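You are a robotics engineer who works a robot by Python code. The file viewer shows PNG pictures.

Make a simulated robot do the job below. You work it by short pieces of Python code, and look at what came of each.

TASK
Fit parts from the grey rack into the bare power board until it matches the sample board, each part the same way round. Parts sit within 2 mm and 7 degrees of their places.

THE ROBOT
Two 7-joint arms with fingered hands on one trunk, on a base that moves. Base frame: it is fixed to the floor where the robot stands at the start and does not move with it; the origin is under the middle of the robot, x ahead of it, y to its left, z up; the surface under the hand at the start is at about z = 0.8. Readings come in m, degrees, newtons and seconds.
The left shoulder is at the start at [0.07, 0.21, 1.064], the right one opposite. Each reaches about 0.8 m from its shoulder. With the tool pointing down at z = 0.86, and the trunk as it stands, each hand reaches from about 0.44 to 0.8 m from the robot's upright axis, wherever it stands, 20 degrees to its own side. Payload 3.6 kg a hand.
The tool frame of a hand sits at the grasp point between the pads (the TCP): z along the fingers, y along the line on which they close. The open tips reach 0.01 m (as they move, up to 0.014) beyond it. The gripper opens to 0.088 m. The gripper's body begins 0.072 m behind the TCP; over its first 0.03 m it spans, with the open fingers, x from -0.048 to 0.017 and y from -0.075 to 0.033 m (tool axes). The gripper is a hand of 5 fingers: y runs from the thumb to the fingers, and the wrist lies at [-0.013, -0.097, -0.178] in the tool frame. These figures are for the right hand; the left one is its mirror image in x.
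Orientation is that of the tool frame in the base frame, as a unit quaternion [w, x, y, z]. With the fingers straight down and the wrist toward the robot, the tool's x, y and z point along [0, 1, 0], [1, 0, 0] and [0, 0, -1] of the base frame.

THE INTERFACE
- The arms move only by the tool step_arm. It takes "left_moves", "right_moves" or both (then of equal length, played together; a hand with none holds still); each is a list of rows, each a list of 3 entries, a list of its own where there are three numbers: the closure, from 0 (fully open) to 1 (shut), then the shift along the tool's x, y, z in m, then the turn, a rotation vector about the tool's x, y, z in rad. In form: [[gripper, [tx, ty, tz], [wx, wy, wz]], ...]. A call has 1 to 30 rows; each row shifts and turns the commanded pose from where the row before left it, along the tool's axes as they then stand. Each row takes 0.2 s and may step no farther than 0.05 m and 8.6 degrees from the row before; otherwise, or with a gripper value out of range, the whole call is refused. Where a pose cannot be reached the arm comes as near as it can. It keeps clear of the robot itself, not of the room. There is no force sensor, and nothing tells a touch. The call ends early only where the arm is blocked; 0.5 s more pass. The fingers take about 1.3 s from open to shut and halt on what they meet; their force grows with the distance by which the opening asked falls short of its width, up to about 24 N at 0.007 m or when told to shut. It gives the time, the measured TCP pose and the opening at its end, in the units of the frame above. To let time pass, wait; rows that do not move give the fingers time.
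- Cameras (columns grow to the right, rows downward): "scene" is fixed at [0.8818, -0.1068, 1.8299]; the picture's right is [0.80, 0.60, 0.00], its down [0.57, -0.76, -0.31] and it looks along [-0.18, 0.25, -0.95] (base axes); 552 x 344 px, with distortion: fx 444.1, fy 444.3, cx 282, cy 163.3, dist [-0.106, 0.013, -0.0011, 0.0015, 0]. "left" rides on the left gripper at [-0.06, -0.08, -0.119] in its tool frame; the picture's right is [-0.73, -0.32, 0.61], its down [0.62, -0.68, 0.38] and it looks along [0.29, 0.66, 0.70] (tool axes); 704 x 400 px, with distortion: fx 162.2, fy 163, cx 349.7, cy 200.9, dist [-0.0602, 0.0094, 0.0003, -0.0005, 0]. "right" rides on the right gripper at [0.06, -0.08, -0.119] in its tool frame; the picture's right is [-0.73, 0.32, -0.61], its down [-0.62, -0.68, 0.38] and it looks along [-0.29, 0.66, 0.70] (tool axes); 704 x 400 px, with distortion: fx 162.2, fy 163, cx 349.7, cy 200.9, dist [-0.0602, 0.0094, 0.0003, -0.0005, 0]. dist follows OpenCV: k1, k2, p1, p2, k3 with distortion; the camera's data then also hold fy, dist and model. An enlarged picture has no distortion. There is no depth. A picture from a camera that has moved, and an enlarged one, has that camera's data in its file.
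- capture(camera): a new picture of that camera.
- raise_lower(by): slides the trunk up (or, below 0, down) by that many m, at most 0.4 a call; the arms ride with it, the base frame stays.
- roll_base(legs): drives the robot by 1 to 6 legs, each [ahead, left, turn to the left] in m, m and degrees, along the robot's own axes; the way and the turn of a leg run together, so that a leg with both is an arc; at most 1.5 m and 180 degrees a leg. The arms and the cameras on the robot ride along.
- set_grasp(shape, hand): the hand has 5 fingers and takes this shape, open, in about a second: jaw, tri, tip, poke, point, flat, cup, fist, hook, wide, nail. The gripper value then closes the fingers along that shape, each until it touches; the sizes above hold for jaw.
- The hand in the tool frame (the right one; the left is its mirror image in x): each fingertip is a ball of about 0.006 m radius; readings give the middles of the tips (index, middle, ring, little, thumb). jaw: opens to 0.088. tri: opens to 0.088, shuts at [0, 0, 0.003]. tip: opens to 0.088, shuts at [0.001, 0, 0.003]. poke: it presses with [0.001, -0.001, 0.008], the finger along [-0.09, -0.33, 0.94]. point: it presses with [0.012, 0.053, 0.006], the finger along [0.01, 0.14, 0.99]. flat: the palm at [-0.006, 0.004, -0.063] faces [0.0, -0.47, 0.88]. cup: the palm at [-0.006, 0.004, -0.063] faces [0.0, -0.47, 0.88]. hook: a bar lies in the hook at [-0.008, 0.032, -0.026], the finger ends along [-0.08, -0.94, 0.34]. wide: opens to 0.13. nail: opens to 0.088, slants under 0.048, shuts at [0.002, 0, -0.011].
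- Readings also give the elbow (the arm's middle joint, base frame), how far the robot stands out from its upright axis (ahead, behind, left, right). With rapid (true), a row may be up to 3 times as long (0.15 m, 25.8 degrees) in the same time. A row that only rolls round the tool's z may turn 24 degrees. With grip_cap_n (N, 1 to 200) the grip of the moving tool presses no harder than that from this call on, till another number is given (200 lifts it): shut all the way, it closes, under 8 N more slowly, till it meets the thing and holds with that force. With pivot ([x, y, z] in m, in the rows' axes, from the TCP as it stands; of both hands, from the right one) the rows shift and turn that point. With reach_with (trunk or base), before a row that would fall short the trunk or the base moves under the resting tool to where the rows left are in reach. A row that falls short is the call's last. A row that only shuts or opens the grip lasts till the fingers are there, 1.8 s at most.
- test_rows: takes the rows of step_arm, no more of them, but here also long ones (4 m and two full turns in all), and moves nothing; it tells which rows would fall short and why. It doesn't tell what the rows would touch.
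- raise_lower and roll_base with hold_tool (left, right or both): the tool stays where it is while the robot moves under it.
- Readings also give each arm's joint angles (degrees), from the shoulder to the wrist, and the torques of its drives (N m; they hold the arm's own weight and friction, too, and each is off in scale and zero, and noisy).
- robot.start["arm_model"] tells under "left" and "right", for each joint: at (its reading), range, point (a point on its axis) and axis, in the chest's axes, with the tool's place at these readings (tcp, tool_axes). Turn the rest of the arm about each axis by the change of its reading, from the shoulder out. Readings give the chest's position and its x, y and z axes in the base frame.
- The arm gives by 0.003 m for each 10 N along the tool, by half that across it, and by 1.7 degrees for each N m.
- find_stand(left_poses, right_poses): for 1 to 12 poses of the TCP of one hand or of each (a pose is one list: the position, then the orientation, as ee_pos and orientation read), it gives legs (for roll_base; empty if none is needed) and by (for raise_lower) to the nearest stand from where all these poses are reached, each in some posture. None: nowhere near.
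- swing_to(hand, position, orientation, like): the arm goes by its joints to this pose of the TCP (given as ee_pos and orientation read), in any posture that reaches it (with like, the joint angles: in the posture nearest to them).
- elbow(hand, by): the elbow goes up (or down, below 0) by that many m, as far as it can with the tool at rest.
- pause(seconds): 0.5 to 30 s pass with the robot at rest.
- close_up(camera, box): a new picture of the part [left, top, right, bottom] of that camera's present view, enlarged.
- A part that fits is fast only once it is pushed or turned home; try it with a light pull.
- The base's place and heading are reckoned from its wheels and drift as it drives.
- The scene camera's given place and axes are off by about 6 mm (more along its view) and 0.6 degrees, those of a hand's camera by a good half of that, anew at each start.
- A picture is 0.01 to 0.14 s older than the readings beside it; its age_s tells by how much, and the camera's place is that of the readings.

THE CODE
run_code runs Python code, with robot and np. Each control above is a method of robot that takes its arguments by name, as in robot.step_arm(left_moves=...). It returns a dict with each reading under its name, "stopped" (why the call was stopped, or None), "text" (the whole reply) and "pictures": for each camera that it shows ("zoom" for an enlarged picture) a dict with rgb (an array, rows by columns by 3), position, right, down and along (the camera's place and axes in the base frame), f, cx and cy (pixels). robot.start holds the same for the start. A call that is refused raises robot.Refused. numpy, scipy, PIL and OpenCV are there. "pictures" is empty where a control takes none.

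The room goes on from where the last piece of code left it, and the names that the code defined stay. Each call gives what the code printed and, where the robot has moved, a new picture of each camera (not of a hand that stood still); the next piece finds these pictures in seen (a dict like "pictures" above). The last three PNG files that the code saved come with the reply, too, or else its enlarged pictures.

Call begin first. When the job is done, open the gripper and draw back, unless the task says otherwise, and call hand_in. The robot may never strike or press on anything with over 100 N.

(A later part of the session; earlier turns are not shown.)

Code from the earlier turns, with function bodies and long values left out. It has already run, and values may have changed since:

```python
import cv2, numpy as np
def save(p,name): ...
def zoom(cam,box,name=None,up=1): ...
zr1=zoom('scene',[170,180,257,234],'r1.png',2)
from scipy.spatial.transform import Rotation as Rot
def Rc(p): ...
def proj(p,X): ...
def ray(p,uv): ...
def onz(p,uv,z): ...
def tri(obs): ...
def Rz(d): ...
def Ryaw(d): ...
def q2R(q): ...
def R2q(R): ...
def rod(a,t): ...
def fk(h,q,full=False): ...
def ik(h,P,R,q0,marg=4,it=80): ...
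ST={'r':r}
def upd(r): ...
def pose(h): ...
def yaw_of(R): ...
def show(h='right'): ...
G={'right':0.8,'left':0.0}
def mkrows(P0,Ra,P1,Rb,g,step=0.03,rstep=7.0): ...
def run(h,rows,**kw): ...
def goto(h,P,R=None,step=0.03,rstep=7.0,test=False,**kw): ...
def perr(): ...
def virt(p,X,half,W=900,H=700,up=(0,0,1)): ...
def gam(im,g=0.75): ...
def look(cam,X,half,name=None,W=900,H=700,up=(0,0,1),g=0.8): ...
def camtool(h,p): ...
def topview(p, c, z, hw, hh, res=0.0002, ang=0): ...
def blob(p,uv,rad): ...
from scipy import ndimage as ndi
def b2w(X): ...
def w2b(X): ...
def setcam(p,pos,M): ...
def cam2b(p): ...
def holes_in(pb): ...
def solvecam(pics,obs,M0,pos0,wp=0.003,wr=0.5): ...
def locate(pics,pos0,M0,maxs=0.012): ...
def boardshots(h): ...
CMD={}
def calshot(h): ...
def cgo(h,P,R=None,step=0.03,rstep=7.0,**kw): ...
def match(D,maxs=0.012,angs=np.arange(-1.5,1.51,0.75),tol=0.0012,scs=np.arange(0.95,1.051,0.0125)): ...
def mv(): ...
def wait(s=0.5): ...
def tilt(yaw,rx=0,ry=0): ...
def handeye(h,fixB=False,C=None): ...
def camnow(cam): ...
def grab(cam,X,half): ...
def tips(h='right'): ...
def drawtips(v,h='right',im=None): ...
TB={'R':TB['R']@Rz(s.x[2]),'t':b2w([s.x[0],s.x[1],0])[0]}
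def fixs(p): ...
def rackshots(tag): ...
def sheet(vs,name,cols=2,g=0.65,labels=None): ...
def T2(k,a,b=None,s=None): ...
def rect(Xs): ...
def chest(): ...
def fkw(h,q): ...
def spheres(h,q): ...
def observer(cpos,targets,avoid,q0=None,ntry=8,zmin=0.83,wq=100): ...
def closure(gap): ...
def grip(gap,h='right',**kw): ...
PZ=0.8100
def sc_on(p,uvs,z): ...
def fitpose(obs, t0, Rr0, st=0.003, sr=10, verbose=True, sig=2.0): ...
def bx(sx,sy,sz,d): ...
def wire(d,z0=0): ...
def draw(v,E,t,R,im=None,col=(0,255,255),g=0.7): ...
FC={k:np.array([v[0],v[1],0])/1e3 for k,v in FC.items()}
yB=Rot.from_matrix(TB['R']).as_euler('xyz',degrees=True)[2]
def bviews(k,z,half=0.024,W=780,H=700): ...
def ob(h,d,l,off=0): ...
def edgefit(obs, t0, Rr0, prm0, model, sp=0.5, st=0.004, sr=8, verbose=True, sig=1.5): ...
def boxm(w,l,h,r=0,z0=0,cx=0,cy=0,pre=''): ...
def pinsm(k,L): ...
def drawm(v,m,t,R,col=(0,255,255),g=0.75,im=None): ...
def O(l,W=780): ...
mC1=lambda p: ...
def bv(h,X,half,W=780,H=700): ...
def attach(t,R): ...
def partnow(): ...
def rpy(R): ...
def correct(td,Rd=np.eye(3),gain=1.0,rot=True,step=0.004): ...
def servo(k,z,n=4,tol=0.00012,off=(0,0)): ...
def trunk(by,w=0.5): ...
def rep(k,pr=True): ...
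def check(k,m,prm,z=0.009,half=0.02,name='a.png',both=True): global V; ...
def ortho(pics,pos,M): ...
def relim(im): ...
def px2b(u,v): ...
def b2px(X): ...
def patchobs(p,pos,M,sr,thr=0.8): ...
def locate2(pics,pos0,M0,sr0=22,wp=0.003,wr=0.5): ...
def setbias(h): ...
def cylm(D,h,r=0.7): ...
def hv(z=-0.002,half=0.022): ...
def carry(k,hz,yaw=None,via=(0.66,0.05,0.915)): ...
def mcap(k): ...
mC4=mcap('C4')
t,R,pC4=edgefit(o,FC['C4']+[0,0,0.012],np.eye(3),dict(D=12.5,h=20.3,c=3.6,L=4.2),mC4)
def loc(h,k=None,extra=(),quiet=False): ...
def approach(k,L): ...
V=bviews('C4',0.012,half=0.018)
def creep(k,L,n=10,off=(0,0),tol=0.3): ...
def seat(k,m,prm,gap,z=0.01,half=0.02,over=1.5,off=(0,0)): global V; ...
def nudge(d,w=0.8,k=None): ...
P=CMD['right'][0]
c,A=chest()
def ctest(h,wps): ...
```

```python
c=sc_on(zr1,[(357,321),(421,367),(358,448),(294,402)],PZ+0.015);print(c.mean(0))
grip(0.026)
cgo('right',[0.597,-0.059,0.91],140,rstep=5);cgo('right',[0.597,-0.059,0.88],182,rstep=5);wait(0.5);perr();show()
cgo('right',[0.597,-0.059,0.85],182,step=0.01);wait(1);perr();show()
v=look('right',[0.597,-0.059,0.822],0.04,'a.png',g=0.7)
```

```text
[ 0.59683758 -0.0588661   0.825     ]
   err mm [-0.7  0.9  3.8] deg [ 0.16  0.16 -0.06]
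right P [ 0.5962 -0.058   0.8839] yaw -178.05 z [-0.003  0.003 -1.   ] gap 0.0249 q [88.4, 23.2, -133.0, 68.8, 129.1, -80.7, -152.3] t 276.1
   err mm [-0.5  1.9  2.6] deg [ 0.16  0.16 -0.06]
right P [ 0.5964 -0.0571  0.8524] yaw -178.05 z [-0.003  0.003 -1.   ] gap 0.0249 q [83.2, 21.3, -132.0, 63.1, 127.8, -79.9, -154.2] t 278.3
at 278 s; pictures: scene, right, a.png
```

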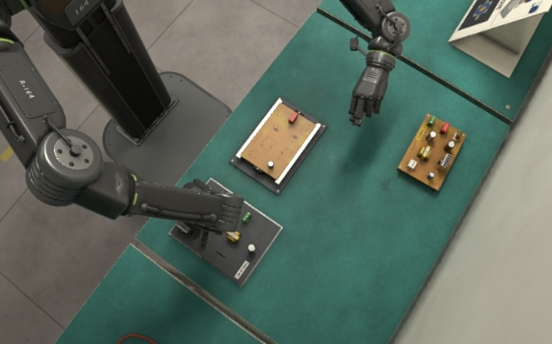

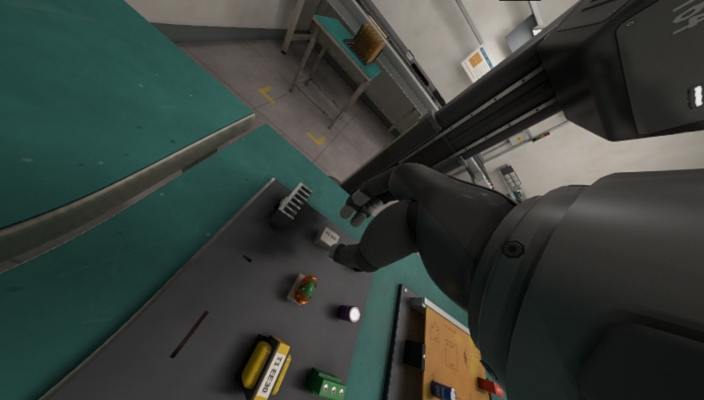

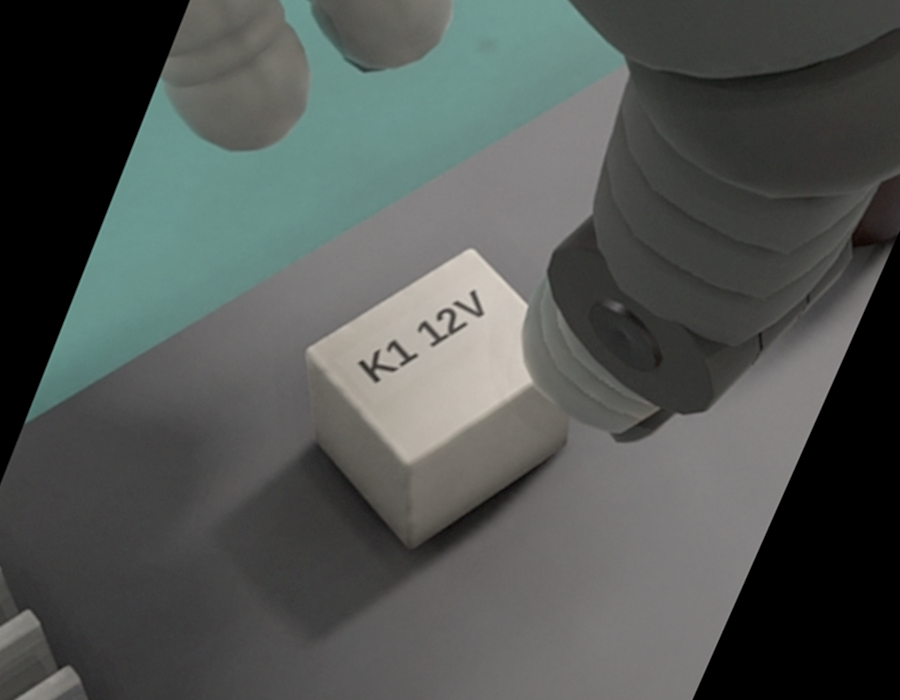

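```python
dK=(15.5,19,15.2)
o=[(v,bx(*s,dK),uv) for s,uv in [((-1,-1,1),(305,351)),((-1,1,1),(472,247)),((1,-1,1),(409,465)),((1,-1,0),(412,549)),((-1,-1,0),(318,443)),((1,1,0),(567,443))]]
t,R=fitpose(o,np.array([0.5968,-0.0589,PZ-0.001]),Rz(2),st=0.001,sr=1)
cgo('right',[t[0]-0.0007,t[1],0.833],182,step=0.006);cgo('right',[t[0]-0.0007,t[1],t[2]+0.0125],182,step=0.004);wait(1);perr();show()
v0=look('right',[0.597,-0.059,0.820],0.03,'a.png',g=0.7)
```

```text
t [596.62 -59.53 806.07] rpy [-0.4  -0.95  2.39] sd [0.34 0.24 0.64] [0.48 0.52 0.4 ] res [[-1, -1], [-1, -2], [0, 1], [1, 3], [-3, -3], [4, 1]]
   err mm [0.48 0.03 4.23] deg [ 0.24  0.25 -0.06]
right P [ 0.5966 -0.0596  0.8227] yaw -178.05 z [-0.003  0.003 -1.   ] gap 0.0249 q [78.9, 18.6, -133.1, 56.7, 128.7, -78.7, -157.3] t 281.6
at 282 s; pictures: scene, right, a.png
```

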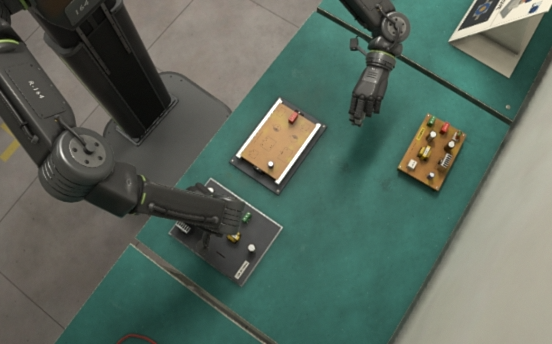

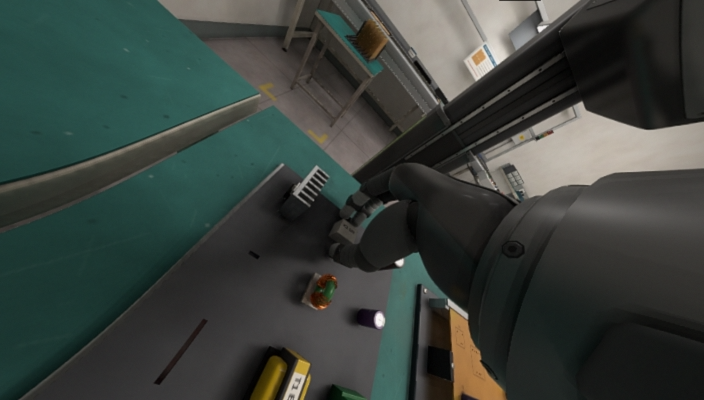

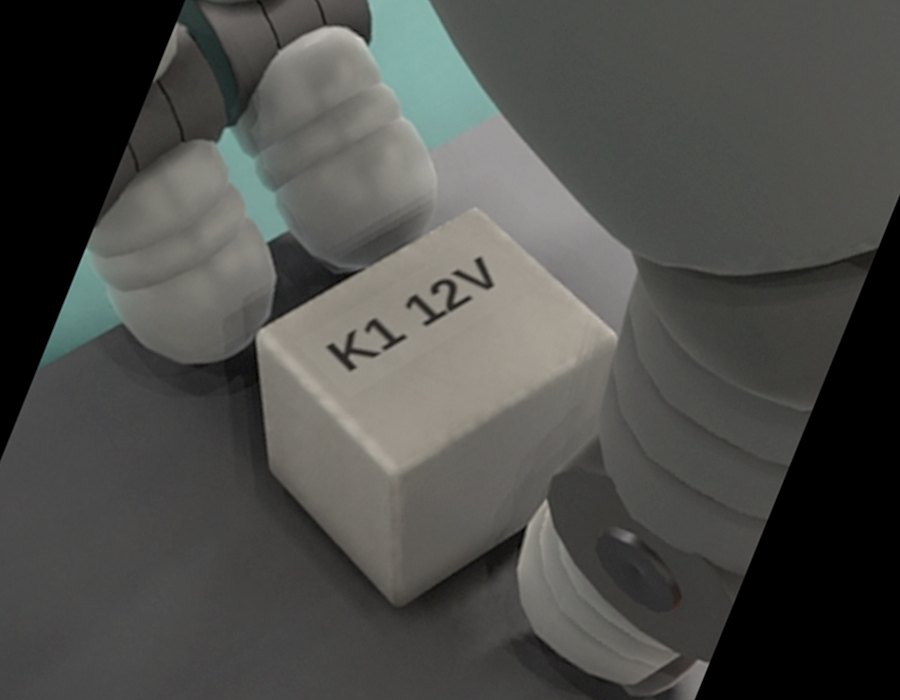

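```python
o=[(v0,bx(*s,dK),uv) for s,uv in [((-1,-1,1),(255,334)),((-1,1,1),(476,207)),((1,-1,1),(396,477)),((1,1,1),(620,338)),((1,-1,0),(399,609)),((-1,-1,0),(270,470))]]
t,R=fitpose(o,t,Rz(2),st=0.001,sr=1)
P,Rh=CMD['right'];print('part in tool',np.round(Rh.T@(t-P)*1e3,2),ST['r']['right_fingertips'])
```

```text
t [595.61 -58.94 804.79] rpy [-0.23 -0.38  2.01] sd [0.32 0.22 0.45] [0.42 0.42 0.34] res [[0, -1], [0, -1], [-1, 1], [1, -1], [1, 2], [-1, 0]]
part in tool [-0.6   0.29 13.78] [[0.0068, 0.0186, 0.0031], [-0.0087, 0.0192, 0.002], [-0.021, -0.0061, -0.0459], [-0.0306, -0.0067, -0.0513], [-0.0002, -0.0185, 0.0036]]
at 282 s; pictures: none, as the robot has not moved
```

```python
def tmove(d,step=0.002):
    P,Rh=CMD['right'];cgo('right',P+Rh@(np.array(d)/1e3),step=step)
def pick(cap=8,half=0.022,z=-0.002):
    a=[hv(z,half)];grip(0,grip_cap_n=cap);wait(0.8);a.append(hv(z,half));print(ST['r']['right_fingertips'],ST['r']['right_finger_gap'])
    P=CMD['right'][0]
    cgo('right',P+[0,0,0.010],step=0.001);wait(0.5);a.append(hv(z,half));print(ST['r']['right_fingertips'],ST['r']['right_finger_gap'])
    sheet(a,'a.png',3)
tmove((-0.3,0.8,1.3));wait(0.8);pick()
```

```text
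[[0.0068, 0.0123, 0.0028], [-0.0072, 0.012, 0.0038], [-0.0216, -0.0064, -0.0533], [-0.0309, -0.0062, -0.0574], [-0.0003, -0.0119, 0.0024]] 0.0108
[[0.0068, 0.0123, 0.0028], [-0.0072, 0.012, 0.0038], [-0.0204, -0.0055, -0.0541], [-0.0312, -0.0053, -0.0575], [-0.0005, -0.0125, 0.003]] 0.0106
at 288 s; pictures: scene, right, a.png
```

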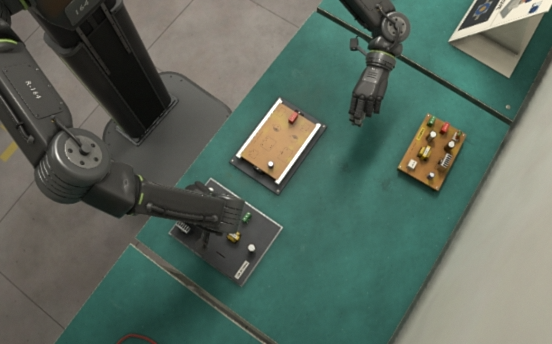

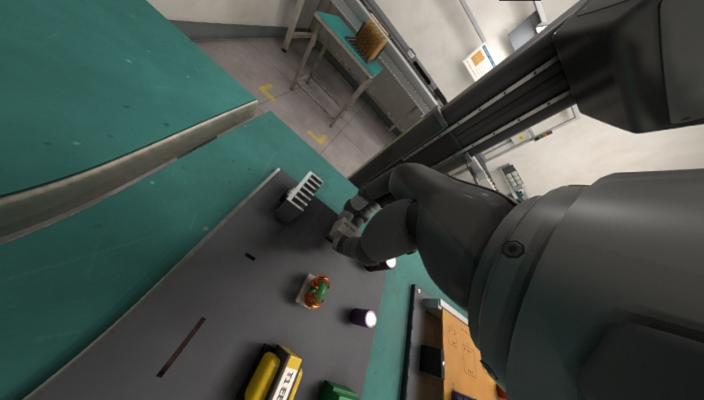

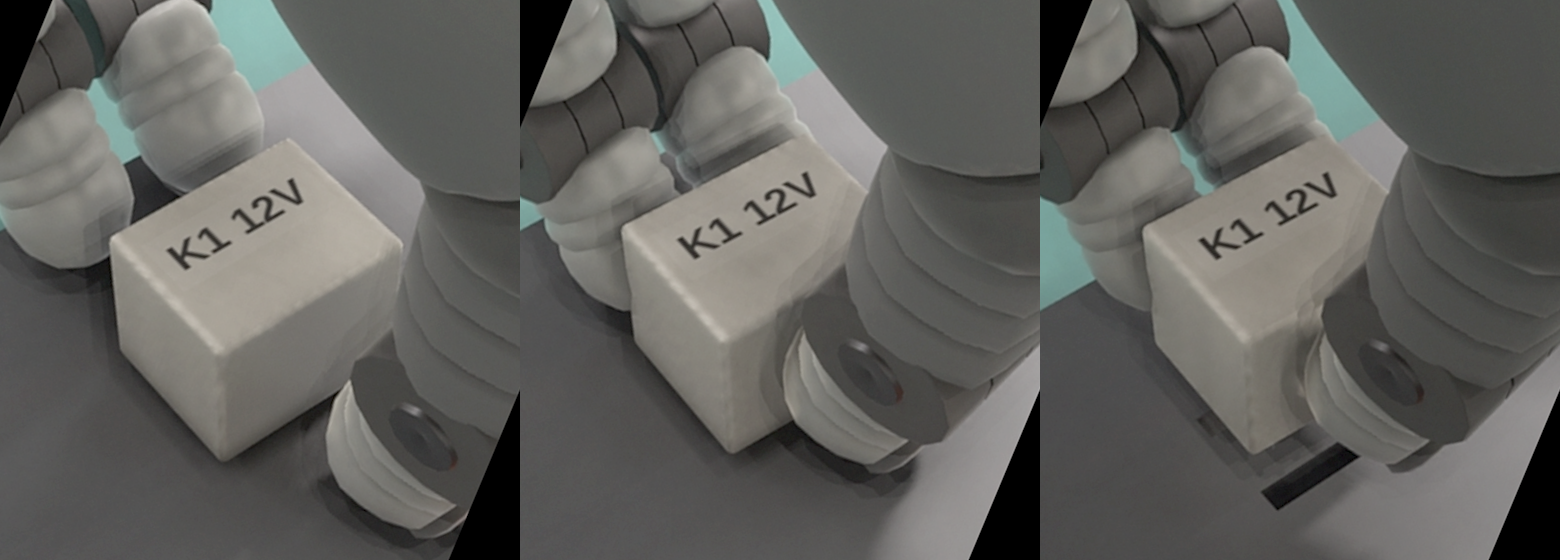

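```python
P=CMD['right'][0];cgo('right',[P[0],P[1],0.89],step=0.012)
cgo('right',[0.597,-0.059,0.92],140,rstep=5);cgo('right',[0.62,-0.03,0.99],90,rstep=5,step=0.02)
trunk(-0.08)
cgo('left',CMD['left'][0]+[0,0,0.008])
carry('K1',0.024)
V=bviews('K1',0.015,half=0.021);setbias('left');sheet([V['left'],V['right']],'a.png',g=0.7)
```

```text
err mm [-0.46  2.6   3.34] deg [ 0.16  0.   -0.07]
right P [0.6174 0.1307 0.8573] yaw 1.78 z [-0.     0.003 -1.   ] gap 0.0101 q [88.5, 19.9, -119.0, 110.2, 37.2, -69.7, 108.4] t 306.6
left n 58 rms 0.22 dpos [ 0.01 -1.44  1.94] drot [ 0.08  0.03 -0.23]
right n 59 rms 0.14 dpos [-1.61  1.85  2.31] drot [ 0.1  -0.21 -0.13]
at 307 s; pictures: scene, right, left, a.png
```

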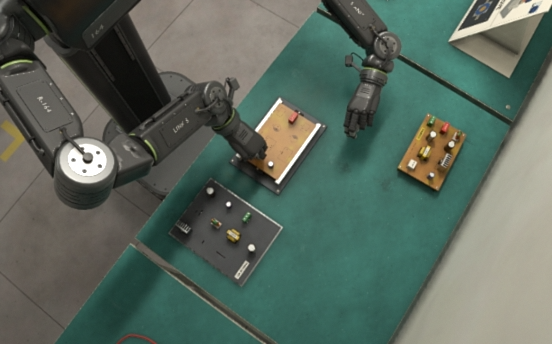

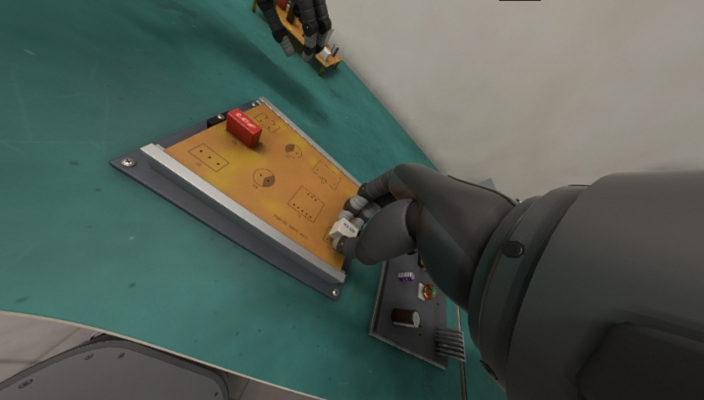

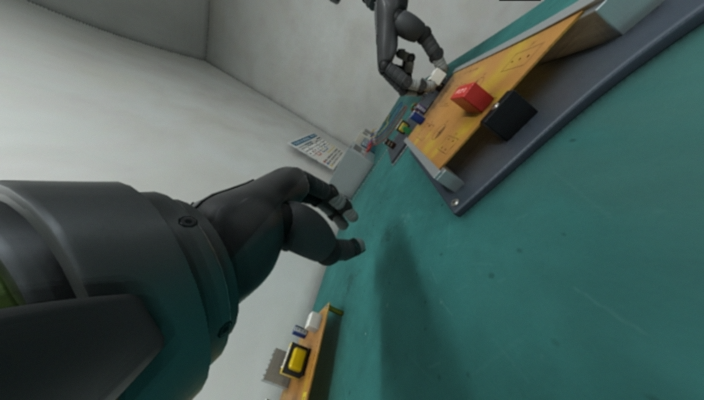

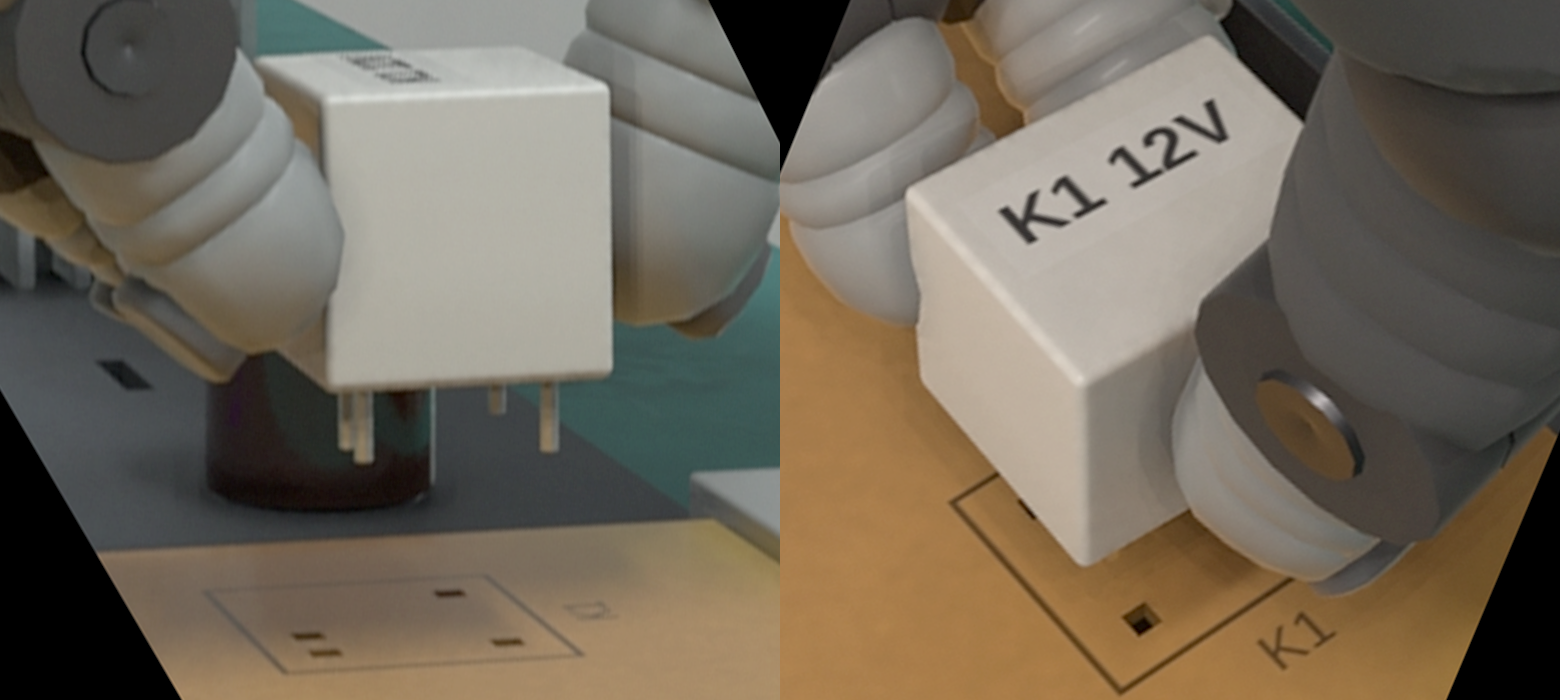

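```python
mK1=lambda p:{**boxm(p['w'],p['l'],p['h'],p['r']),**pinsm('K1',p['L'])}
o=O([('p0',(549,451)),('p1',(497,414)),('p2',(364,463)),('p3',(345,450)),('v-+',(610,110),(612,360)),('b+y',(450,386),(590,379),(940,404),(1070,553)),('t-y',(290,56),(500,48),(1235,54),(1295,116)),('t-x',(540,55),(595,80)),
('v++',(907,210),(919,360)),('b-x',(1100,559),(1180,515)),('t+x',(930,174),(1190,43))])
t,R,pK1=edgefit(o,FC['K1']+[0,0,0.012],np.eye(3),dict(w=15.5,l=19,h=15.5,r=0.5,L=4.4),mK1)
attach(t,R);approach('K1',pK1['L']);rep('K1')
check('K1',mK1,pK1,z=0.010,half=0.02,both=False)
```

```text
t [-31.53 -61.29  14.94] rpy [ 1.46  0.8  -2.06] sd [0.03 0.06 0.08] [0.25 0.22 0.28] {'w': 15.54, 'l': 19.09, 'h': 15.52, 'r': 0.59, 'L': 4.33}
   res [-1, 1, -1, 0, -1, -1, 2, -1, 1, 0, 0, 1, 1, -1, 0, -1, 1, -1, 1, 0, 0, 0, -2, 0, 0, 0]
    part [ 1.2  -0.77  9.76] [ 0.12 -0.   -0.17] cmd [ 1.5  -2.43 17.47] 0.0099
    part [0.5  0.62 6.86] [ 0.1  -0.03 -0.18] cmd [ 0.54 -1.8  14.4 ] 0.0104
left n 57 rms 0.22 dpos [-0.02 -1.41  1.95] drot [ 0.07  0.03 -0.23]
right n 57 rms 0.11 dpos [0.04 1.87 4.  ] drot [ 0.32 -0.24 -0.47]
at 310 s; pictures: scene, right, a.png
```

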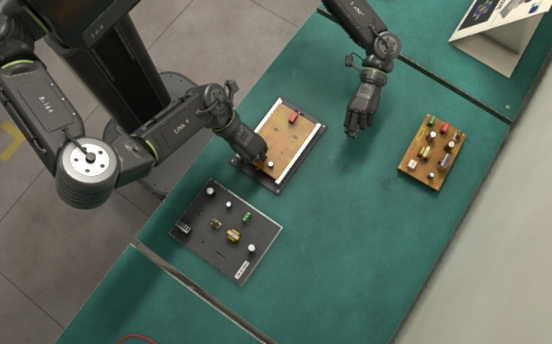

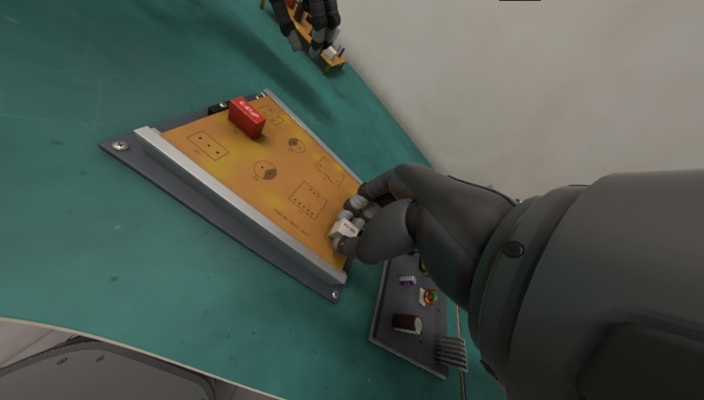

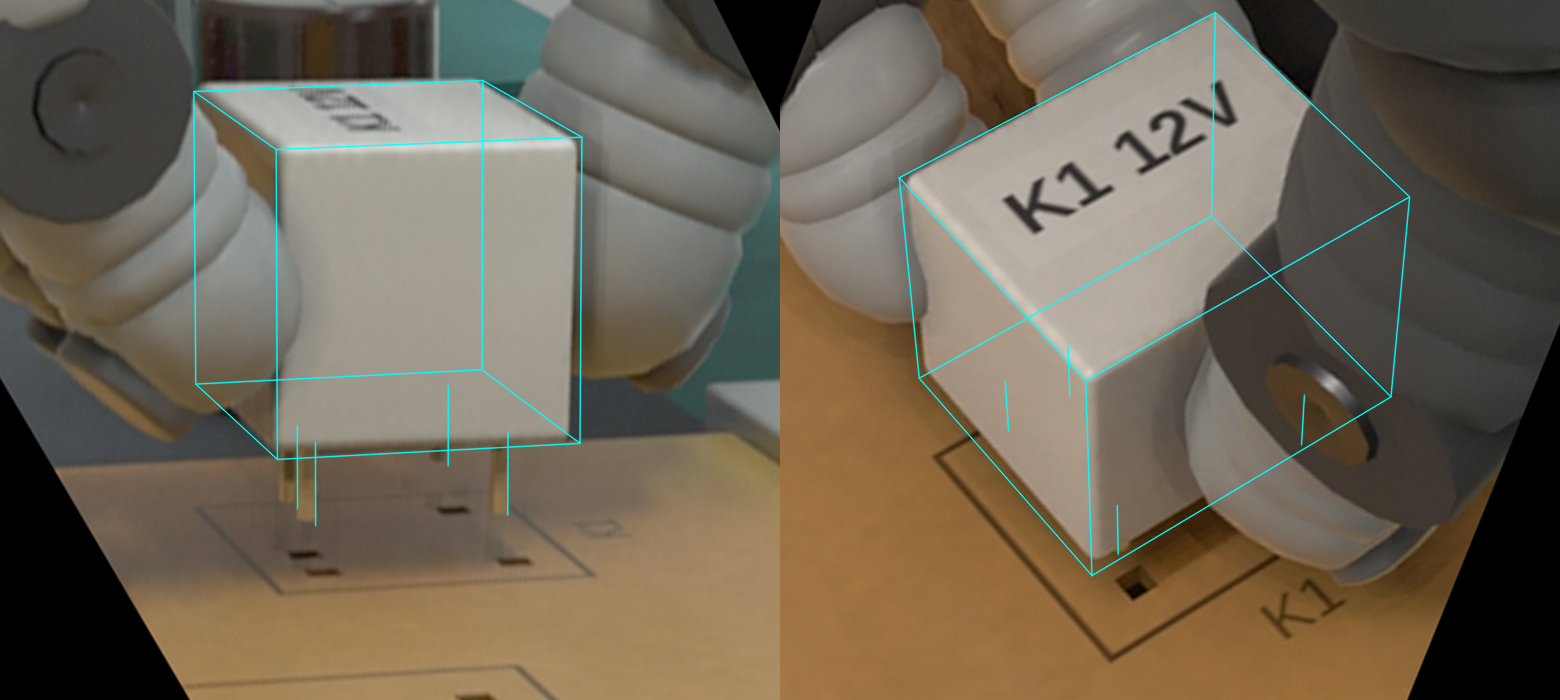

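```python
def toolview(half=0.022,W=560):
    # fixed crop of the right camera around the TCP: fixed in the hand frame
    return zoom('right',[306,206,376,266])['rgb']
def flow(a,b):
    ga=cv2.cvtColor(a,cv2.COLOR_RGB2GRAY);gb=cv2.cvtColor(b,cv2.COLOR_RGB2GRAY);return ga,gb
a=toolview();wait(4);b=toolview();nudge((0,0,1));nudge((0,0,-1));c=toolview()
d=lambda a,b:np.clip(128+3*(a.astype(int)-b.astype(int)),0,255).astype(np.uint8)
sheet([gam(a),d(a,b),d(b,c)],'b.png',3)
print(ST['r']['right_fingertips'],ST['r']['right_joint torques'])
V=bviews('K1',0.010,half=0.02);sheet([V['left'],V['right']],'a.png',g=0.7)
```

```text
[[0.0085, 0.0115, 0.0039], [-0.0069, 0.012, 0.0041], [-0.0217, -0.0033, -0.0551], [-0.0309, -0.005, -0.0585], [0.0007, -0.0121, 0.0033]] [12.29, 0.0, 5.86, 0.79, -0.59, -0.2, 0.09]
left n 57 rms 0.23 dpos [ 0.   -1.41  1.95] drot [ 0.08  0.03 -0.23]
right n 55 rms 0.11 dpos [0.16 2.35 4.18] drot [ 0.32 -0.24 -0.47]
at 317 s; pictures: scene, a.png
```

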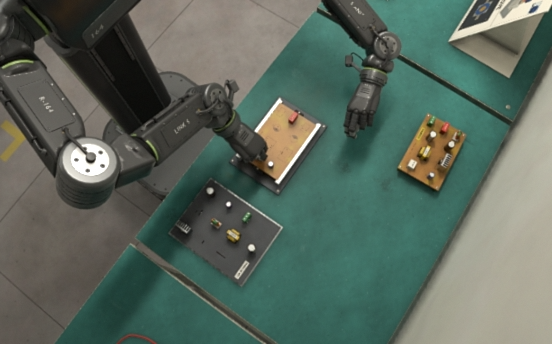

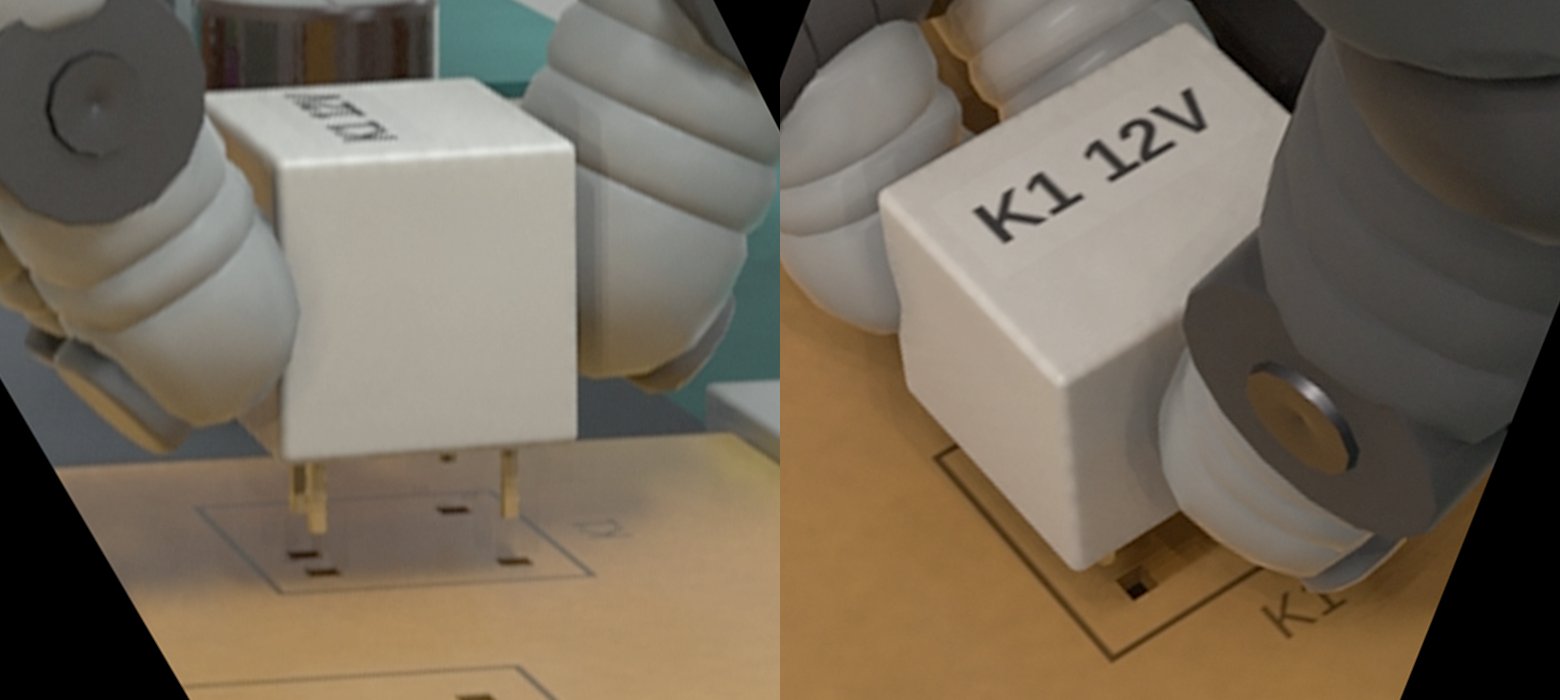

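View /workdir/runs/start0/b.png

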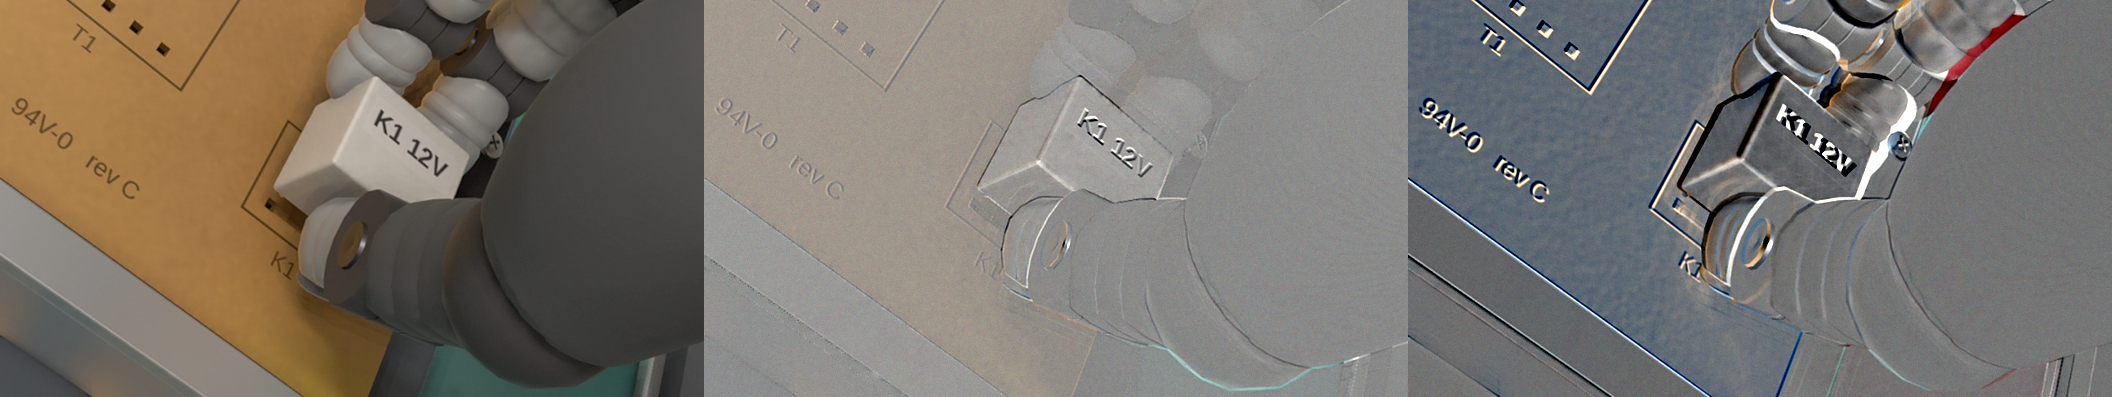

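```python
from scipy.optimize import minimize
TR={}
DS=0.04
def prof(v,uv,tau,sc,half,tl=0.45):
    n=np.array([tau[1],-tau[0]]);s=np.arange(-int(half/DS),int(half/DS)+1)*DS;tt=np.linspace(-tl,tl,9)
    P=uv+sc*(s[:,None,None]*n+tt[None,:,None]*tau)
    im=cv2.remap(v['rgb'],P[...,0].astype(np.float32),P[...,1].astype(np.float32),cv2.INTER_LINEAR).astype(np.float32).mean(1)
    return ndi.gaussian_filter1d(np.log(im+12),1.6,axis=0,order=1)/DS,n
def scl(v,X): return v['f']/((X-v['position'])@v['along'])/1e3
def patch2(v,uv,sc,half,a1,a2):
    s=np.arange(-int(half/0.06),int(half/0.06)+1)*0.06;P=uv+s[None,:,None]*a1+s[:,None,None]*a2
    im=cv2.remap(v['rgb'],P[...,0].astype(np.float32),P[...,1].astype(np.float32),cv2.INTER_LINEAR).astype(np.float32).mean(2)
    return cv2.GaussianBlur(im,(0,0),1.0)
def axes2(v,t,R,X):
    u=proj(v,[t+R@X,t+R@(X+[1e-3,0,0]),t+R@(X+[0,1e-3,0])]);return u[0],u[1]-u[0],u[2]-u[0]
def track_init(k,o,t,R,prm,model,tex=(),ztex=None):
    m=model(prm);S=[];groups={}
    for v,key,uv in o: groups.setdefault(('left' if v is V['left'] else 'right',key),[]).append(np.array(uv,float))
    def add(h,X,tg,w,tl=0.45):
        v=V[h];u=proj(v,[t+R@X,t+R@(X+tg*1e-3)]);tau=(u[1]-u[0])/np.linalg.norm(u[1]-u[0]);g,n=prof(v,u[0],tau,scl(v,t+R@X),1.0,tl)
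        S.append(dict(h=h,X=X,tg=tg,g=g,w=w,tl=tl))
    for (h,key),l in groups.items():
        v=V[h];e=m[key];c=R.T@(v['position']-t)
        if isinstance(e,tuple) and isinstance(e[0],str):
            th=np.linspace(0,2*np.pi,361);C=(np.array(e[1])+e[2]*np.c_[np.cos(th),np.sin(th),0*th])/1e3
            for uv in l:
                i=np.linalg.norm(proj(v,t+C@R.T)-uv,axis=1).argmin();d=R.T@ray(v,uv)[0];add(h,c+d*((C[i]-c)@d),np.array([-np.sin(th[i]),np.cos(th[i]),0]),0.35)
        elif isinstance(e,tuple):
            if key=='side': ll=l
            else: ll=[l[0]+(l[1]-l[0])*f_ for f_ in np.linspace(0,1,4)] if len(l)==2 else l
            a=np.array(e[0])/1e3;tg=np.array(e[1])/1e3-a;tg/=np.linalg.norm(tg)
            for uv in ll:
                d=R.T@ray(v,uv)[0];s_=np.linalg.lstsq(np.c_[d,-tg],a-c,rcond=None)[0];add(h,c+d*s_[0],tg,0.35 if e[2]>0 else 0.6)
        elif key[0]=='p' and h=='left':
            add(h,np.array(e)/1e3+[0,0,0.0009],np.array([0,0,1.]),0.6,0.35)
    T=[]
    for uv in tex:
        v=V['right'];uv=np.array(uv,float)-[780,0];c=R.T@(v['position']-t);d=R.T@ray(v,uv)[0];X=c+d*((ztex/1e3-c[2])/d[2]);u,a1,a2=axes2(v,t,R,X);T.append(dict(X=X,p=patch2(v,u,1,1.5,a1,a2)))
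    TR.update(k=k,S=S,T=T,m=model,prm=prm);attach(t,R);print('tracker',len(S),len(T))
def track_once(t,R,rng=1.5,piv=0.012):
    pv=t+R@np.array([0,0,piv]);rows=[];cur=[];ss=np.arange(-int(rng/DS),int(rng/DS)+1)*DS
    def jac(v,Xw):
        u0=proj(v,Xw)[0];J=np.zeros((2,6))
        for i in range(3):
            e=np.eye(3)[i];J[:,i]=proj(v,Xw+e*1e-3)[0]-u0;J[:,3+i]=proj(v,Xw+np.cross(e,Xw-pv)*np.radians(1))[0]-u0
        return u0,J
    for s in TR['S']:
        v=V[s['h']];Xw=t+R@s['X'];u0,J=jac(v,Xw);tau=proj(v,Xw+R@s['tg']*1e-3)[0]-u0;tau/=np.linalg.norm(tau);sc=scl(v,Xw)
        if not(25<u0[0]<v['rgb'].shape[1]-25 and 25<u0[1]<v['rgb'].shape[0]-25): continue
        g,n=prof(v,u0,tau,sc,1.0+int(rng/DS)*DS+1e-6,s['tl']);N=len(s['g']);x=(np.arange(N)-N//2)*DS;w=np.exp(-0.5*(x/s['w'])**2)
        Wn=np.lib.stride_tricks.sliding_window_view(g,N,axis=0)[:len(ss)]
        if len(Wn)<len(ss): Wn=np.concatenate([Wn,Wn[-1:]])
        gr=s['g'].T;en=(Wn**2*w).sum((1,2));er=(gr**2*w).sum()
        sg=(Wn*gr*w).sum((1,2))/np.sqrt((en+0.02*er+1e-3)*er)
        mg=np.linalg.norm(Wn,axis=1);mr=np.linalg.norm(gr,axis=0);mr0=mr-(mr*w).sum()/w.sum();mg0=mg-((mg*w).sum(1)/w.sum())[:,None]
        am=(mg0*mr0*w).sum(1)/np.sqrt(((mg0**2*w).sum(1)+0.02*(mr0**2*w).sum()+1e-3)*(mr0**2*w).sum())
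        cur.append(np.clip(0.5*sg+0.5*am,0,None)**2);rows.append(n@J/sc)
    nt=0
    for s in TR['T']:
        v=V['right'];u,a1,a2=axes2(v,t,R,s['X']);big=patch2(v,u,1,1.5+rng+0.3,a1,a2);n=cv2.matchTemplate(big,s['p'],cv2.TM_CCOEFF_NORMED);j,i=np.unravel_index(n.argmax(),n.shape)
        if n[j,i]<0.75 or min(i,j)==0 or max(i,j)==n.shape[0]-1: continue
        di=0.5*(n[j,i-1]-n[j,i+1])/(n[j,i-1]-2*n[j,i]+n[j,i+1]);dj=0.5*(n[j-1,i]-n[j+1,i])/(n[j-1,i]-2*n[j,i]+n[j+1,i])
        c0=(n.shape[0]-1)/2;du=((i+di-c0)*a1+(j+dj-c0)*a2)*0.06;u0,J=jac(v,t+R@s['X']);sc=scl(v,t+R@s['X']);nt+=1
        for ax in range(2): rows.append(J[ax]/sc);cur.append(2*np.exp(-0.5*((ss-du[ax]/sc)/0.1)**2))
    A=np.array(rows);C=np.array(cur);ii=np.arange(len(A));pw=np.array([1,1,1,0.1,0.1,0.1])*0.3
    def score(x,Cs):
        f_=np.clip((x@A.T-ss[0])/DS,0,len(ss)-1.001);i0=f_.astype(int);fr=f_-i0
        return (Cs[ii,i0]*(1-fr)+Cs[ii,i0+1]*fr).sum(-1)-(x**2*pw).sum(-1)
    g_=np.random.default_rng(1);X=g_.normal(size=(4000,6))*np.array([0.45,0.45,0.45,1.5,1.5,1.5])*rng/1.5;X[0]=0
    for sm,sd in [(6,0.25),(5,0.2),(4,0.14),(3,0.1),(2,0.07),(1.5,0.05),(1,0.03),(1,0.02),(1,0.012)]:
        Cs=ndi.gaussian_filter1d(C,sm,axis=1)*np.sqrt(1+(sm/3)**2);sc_=score(X,Cs);top=X[np.argsort(-sc_)[:40]]
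        X=np.repeat(top,80,0);Z=g_.normal(size=X.shape)*sd*np.array([1,1,1,3.5,3.5,3.5]);Z[::80]=0;X=X+Z
    sc_=score(X,C);x=X[sc_.argmax()];dR=Rot.from_rotvec(np.radians(x[3:])).as_matrix()
    return pv+x[:3]/1e3+dR@(t-pv),dR@R,sc_.max()/C.max(1).sum(),x,nt
def rep(k,pr=True):
    global V
    if TR.get('k')!=k:
        loc('right',quiet=True);t,R=partnow();q=x=None
    else:
        X=FC[k]+[0,0,TR['z']];V={}
        for h in ('left','right'):
            p=grab(h,b2w(X)[0],TR['half']*1.02);pos,M=loc(h,k,[p],quiet=True);V[h]=virt(setcam(p,pos,M),X,TR['half'],780,700)
        t,R=partnow();t,R,q,x,nt=track_once(t,R);t,R,q,x2,nt=track_once(t,R,0.6);x=x+x2;attach(t,R)
    L=TR['prm']['L'] if TR.get('k')==k else 0
    tipc=t+R@np.array([0,0,-L/1e3]);e=np.r_[(tipc-FC[k])[:2],t[2]]*1e3
    if pr: print('    tips xy, base z',np.round(e,2),rpy(R),'cmd',np.round((w2b(CMD['right'][0])[0]-FC[k])*1e3,1),'' if q is None else 'q %.2f tex %d shift %s'%(q,nt,np.round(x,1)))
    return e
def ov(name='a.png',both=False):
    t,R=partnow();prm=TR['prm'];mm=TR['m']({**prm,'r':0}) if 'r' in prm else TR['m'](prm)
    sheet(([V['left'],V['right']] if both else [])+[drawm(V[h],mm,t,R) for h in V],name,g=0.7)
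o=O([('p0',(511,517)),('p2',(317,532)),('v-+',(574,170),(577,420)),('b+y',(350,459),(560,441),(930,412),(1060,557)),('t-y',(230,93),(455,80),(1205,41),(1280,107)),('t-x',(495,93),(560,133)),
('v++',(881,215),(906,370)),('b-x',(1095,564),(1170,518)),('t+x',(905,176),(1160,32))])
t,R=partnow();t,R,_=edgefit(o,t,R,pK1,mK1,sp=0.03)
track_init('K1',o,t,R,pK1,mK1,tex=[(1005,215),(1060,190),(1110,160),(1150,138),(1190,112)],ztex=pK1['h']);TR.update(z=0.010,half=0.02)
rep('K1');correct(FC['K1']+[0,0,0.0058],gain=0.8);wait(1);rep('K1');ov()
```

```text
t [-29.27 -62.49   6.94] rpy [-0.94  1.41  0.31] sd [0.05 0.05 0.04] [0.24 0.23 0.33] {'w': 15.54, 'l': 19.06, 'h': 15.51, 'r': 0.61, 'L': 4.33}
   res [-1, -1, 1, 0, -1, -1, -1, -2, -1, 1, 0, -1, -3, -1, 0, 1, 0, -2, 0, 1, -1, 2]
tracker 38 5
    tips xy, base z [0.62 1.45 6.94] [-0.95  1.4   0.3 ] cmd [ 0.5 -1.8 14.4] q 0.99 tex 5 shift [ 0. -0. -0. -0. -0. -0.]
    tips xy, base z [-0.39  0.23  5.82] [0.02 0.21 0.54] cmd [-0.2 -3.2 13.4] q 0.97 tex 5 shift [ 0.1 -0.1 -0.1  0.1  0.1  0.2]
at 319 s; pictures: scene, a.png
```

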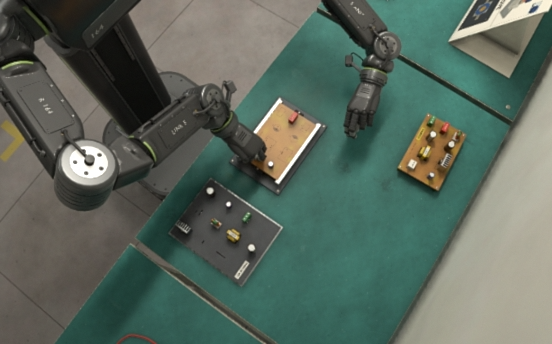

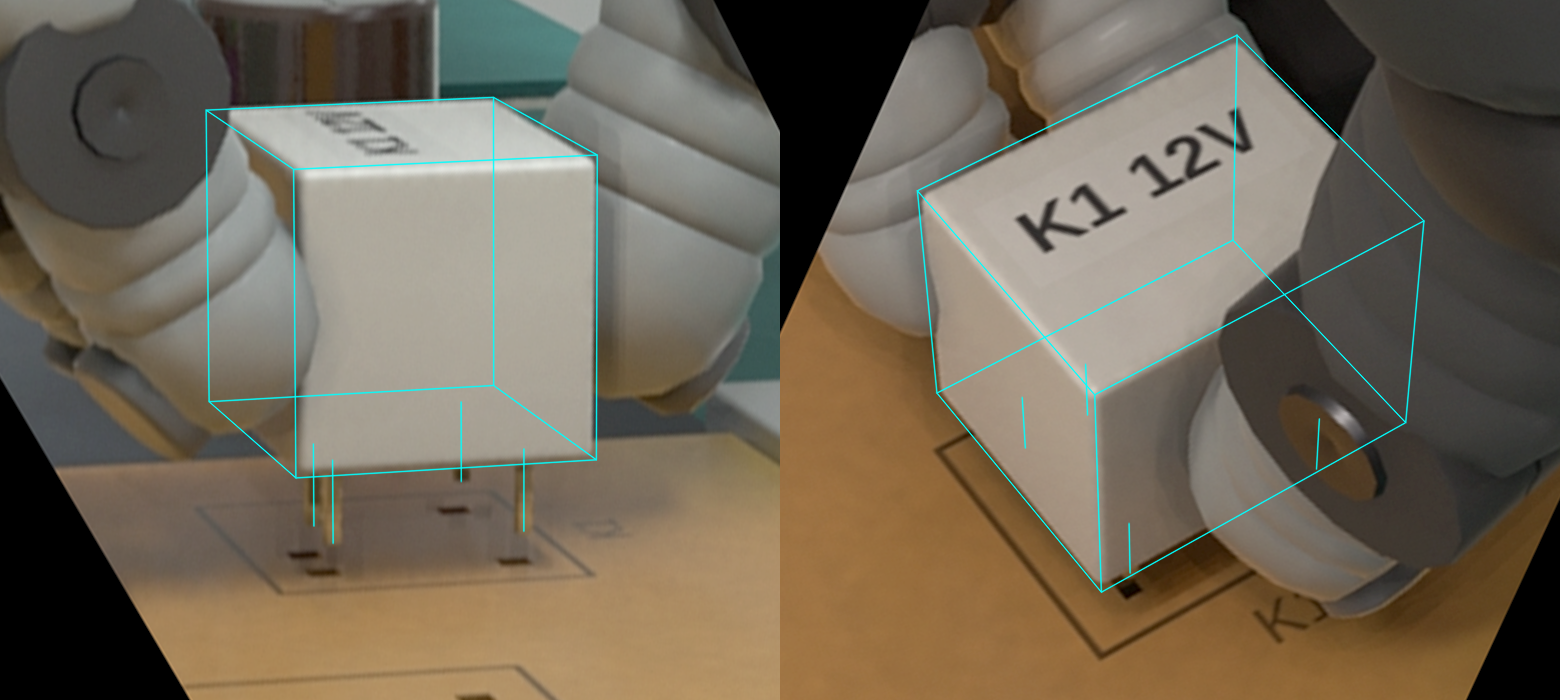

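```python
def insert(k,n=16,tol=0.3,off=(0,0),rtol=1.2,ytol=0.9):
    L=TR['prm']['L'];e=rep(k)
    for i in range(n):
        t,R=partnow();ex=e[:2]-off;tip=e[2]-L;a=rpy(R)
        if tip<-0.7: print('IN');return True
        if max(abs(a[0]),abs(a[1]))>rtol or abs(a[2])>ytol:
            correct(FC[k]+[off[0]/1e3,off[1]/1e3,(L+1.5)/1e3],gain=0.8);wait(0.8);print('rot',end='');e=rep(k);continue
        if np.abs(ex).max()<tol and tip<1.0:
            dz=max(tip,0)+1.3;e=nudge((-0.4*ex[0],-0.4*ex[1],-dz),k=k)
            if e[2]-L<-0.7: print('IN');return True
            if np.abs(e[:2]-off).max()<0.42:
                e=nudge((0,0,-0.8),k=k);dz+=0.8
                if e[2]-L<-0.7: print('IN');return True
            ex=e[:2]-off;e=nudge((-0.3*ex[0],-0.3*ex[1],dz-0.2),k=k)
        else: e=nudge((-0.5*ex[0],-0.5*ex[1],-0.6*(tip-0.65)),k=k)
    print('not in');return False
insert('K1');ov()
```

```text
tips xy, base z [-0.4   0.24  5.83] [0.02 0.21 0.54] cmd [-0.2 -3.2 13.4] q 0.97 tex 5 shift [0. 0. 0. 0. 0. 0.]
[ 0.2  -0.12 -0.51]    tips xy, base z [0.58 0.84 5.12] [ 0.02 -0.12  0.08] cmd [-0.  -3.3 12.9] q 0.94 tex 5 shift [-0.1 -0.   0.2  0.  -0.1 -0.4]
[-0.29 -0.42 -0.08]    tips xy, base z [-0.    0.32  5.47] [ 0.1  -0.33  0.06] cmd [-0.3 -3.7 12.8] q 0.80 tex 5 shift [ 0.2 -0.2 -0.2  0.1 -0.2 -0. ]
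[ 0.   -0.16 -0.3 ]    tips xy, base z [-1.02 -0.53  4.78] [-0.89 -1.68 -2.37] cmd [-0.3 -3.9 12.5] q 0.72 tex 5 shift [-0.5 -0.2 -0.3 -1.  -1.3 -2.4]
rot    tips xy, base z [0.95 0.26 4.53] [ 4.03 -1.37  0.19] cmd [ 1.2 -3.6 13. ] q 0.46 tex 4 shift [ 0.3 -0.7  1.   3.7  0.5  0.3]
rotright n 7 rms 0.30 dpos [-19.44  -0.95 -19.83] drot [  2.04 -10.78   0.11]
    tips xy, base z [ 1.4   1.69 -0.86] [ 0.21 -7.15  1.16] cmd [ 2.6 -3.9 12.5] q 0.68 tex 0 shift [ 0.5  0.7  1.1 -1.2  1.5  1. ]
IN
at 326 s; pictures: scene, right, a.png
```

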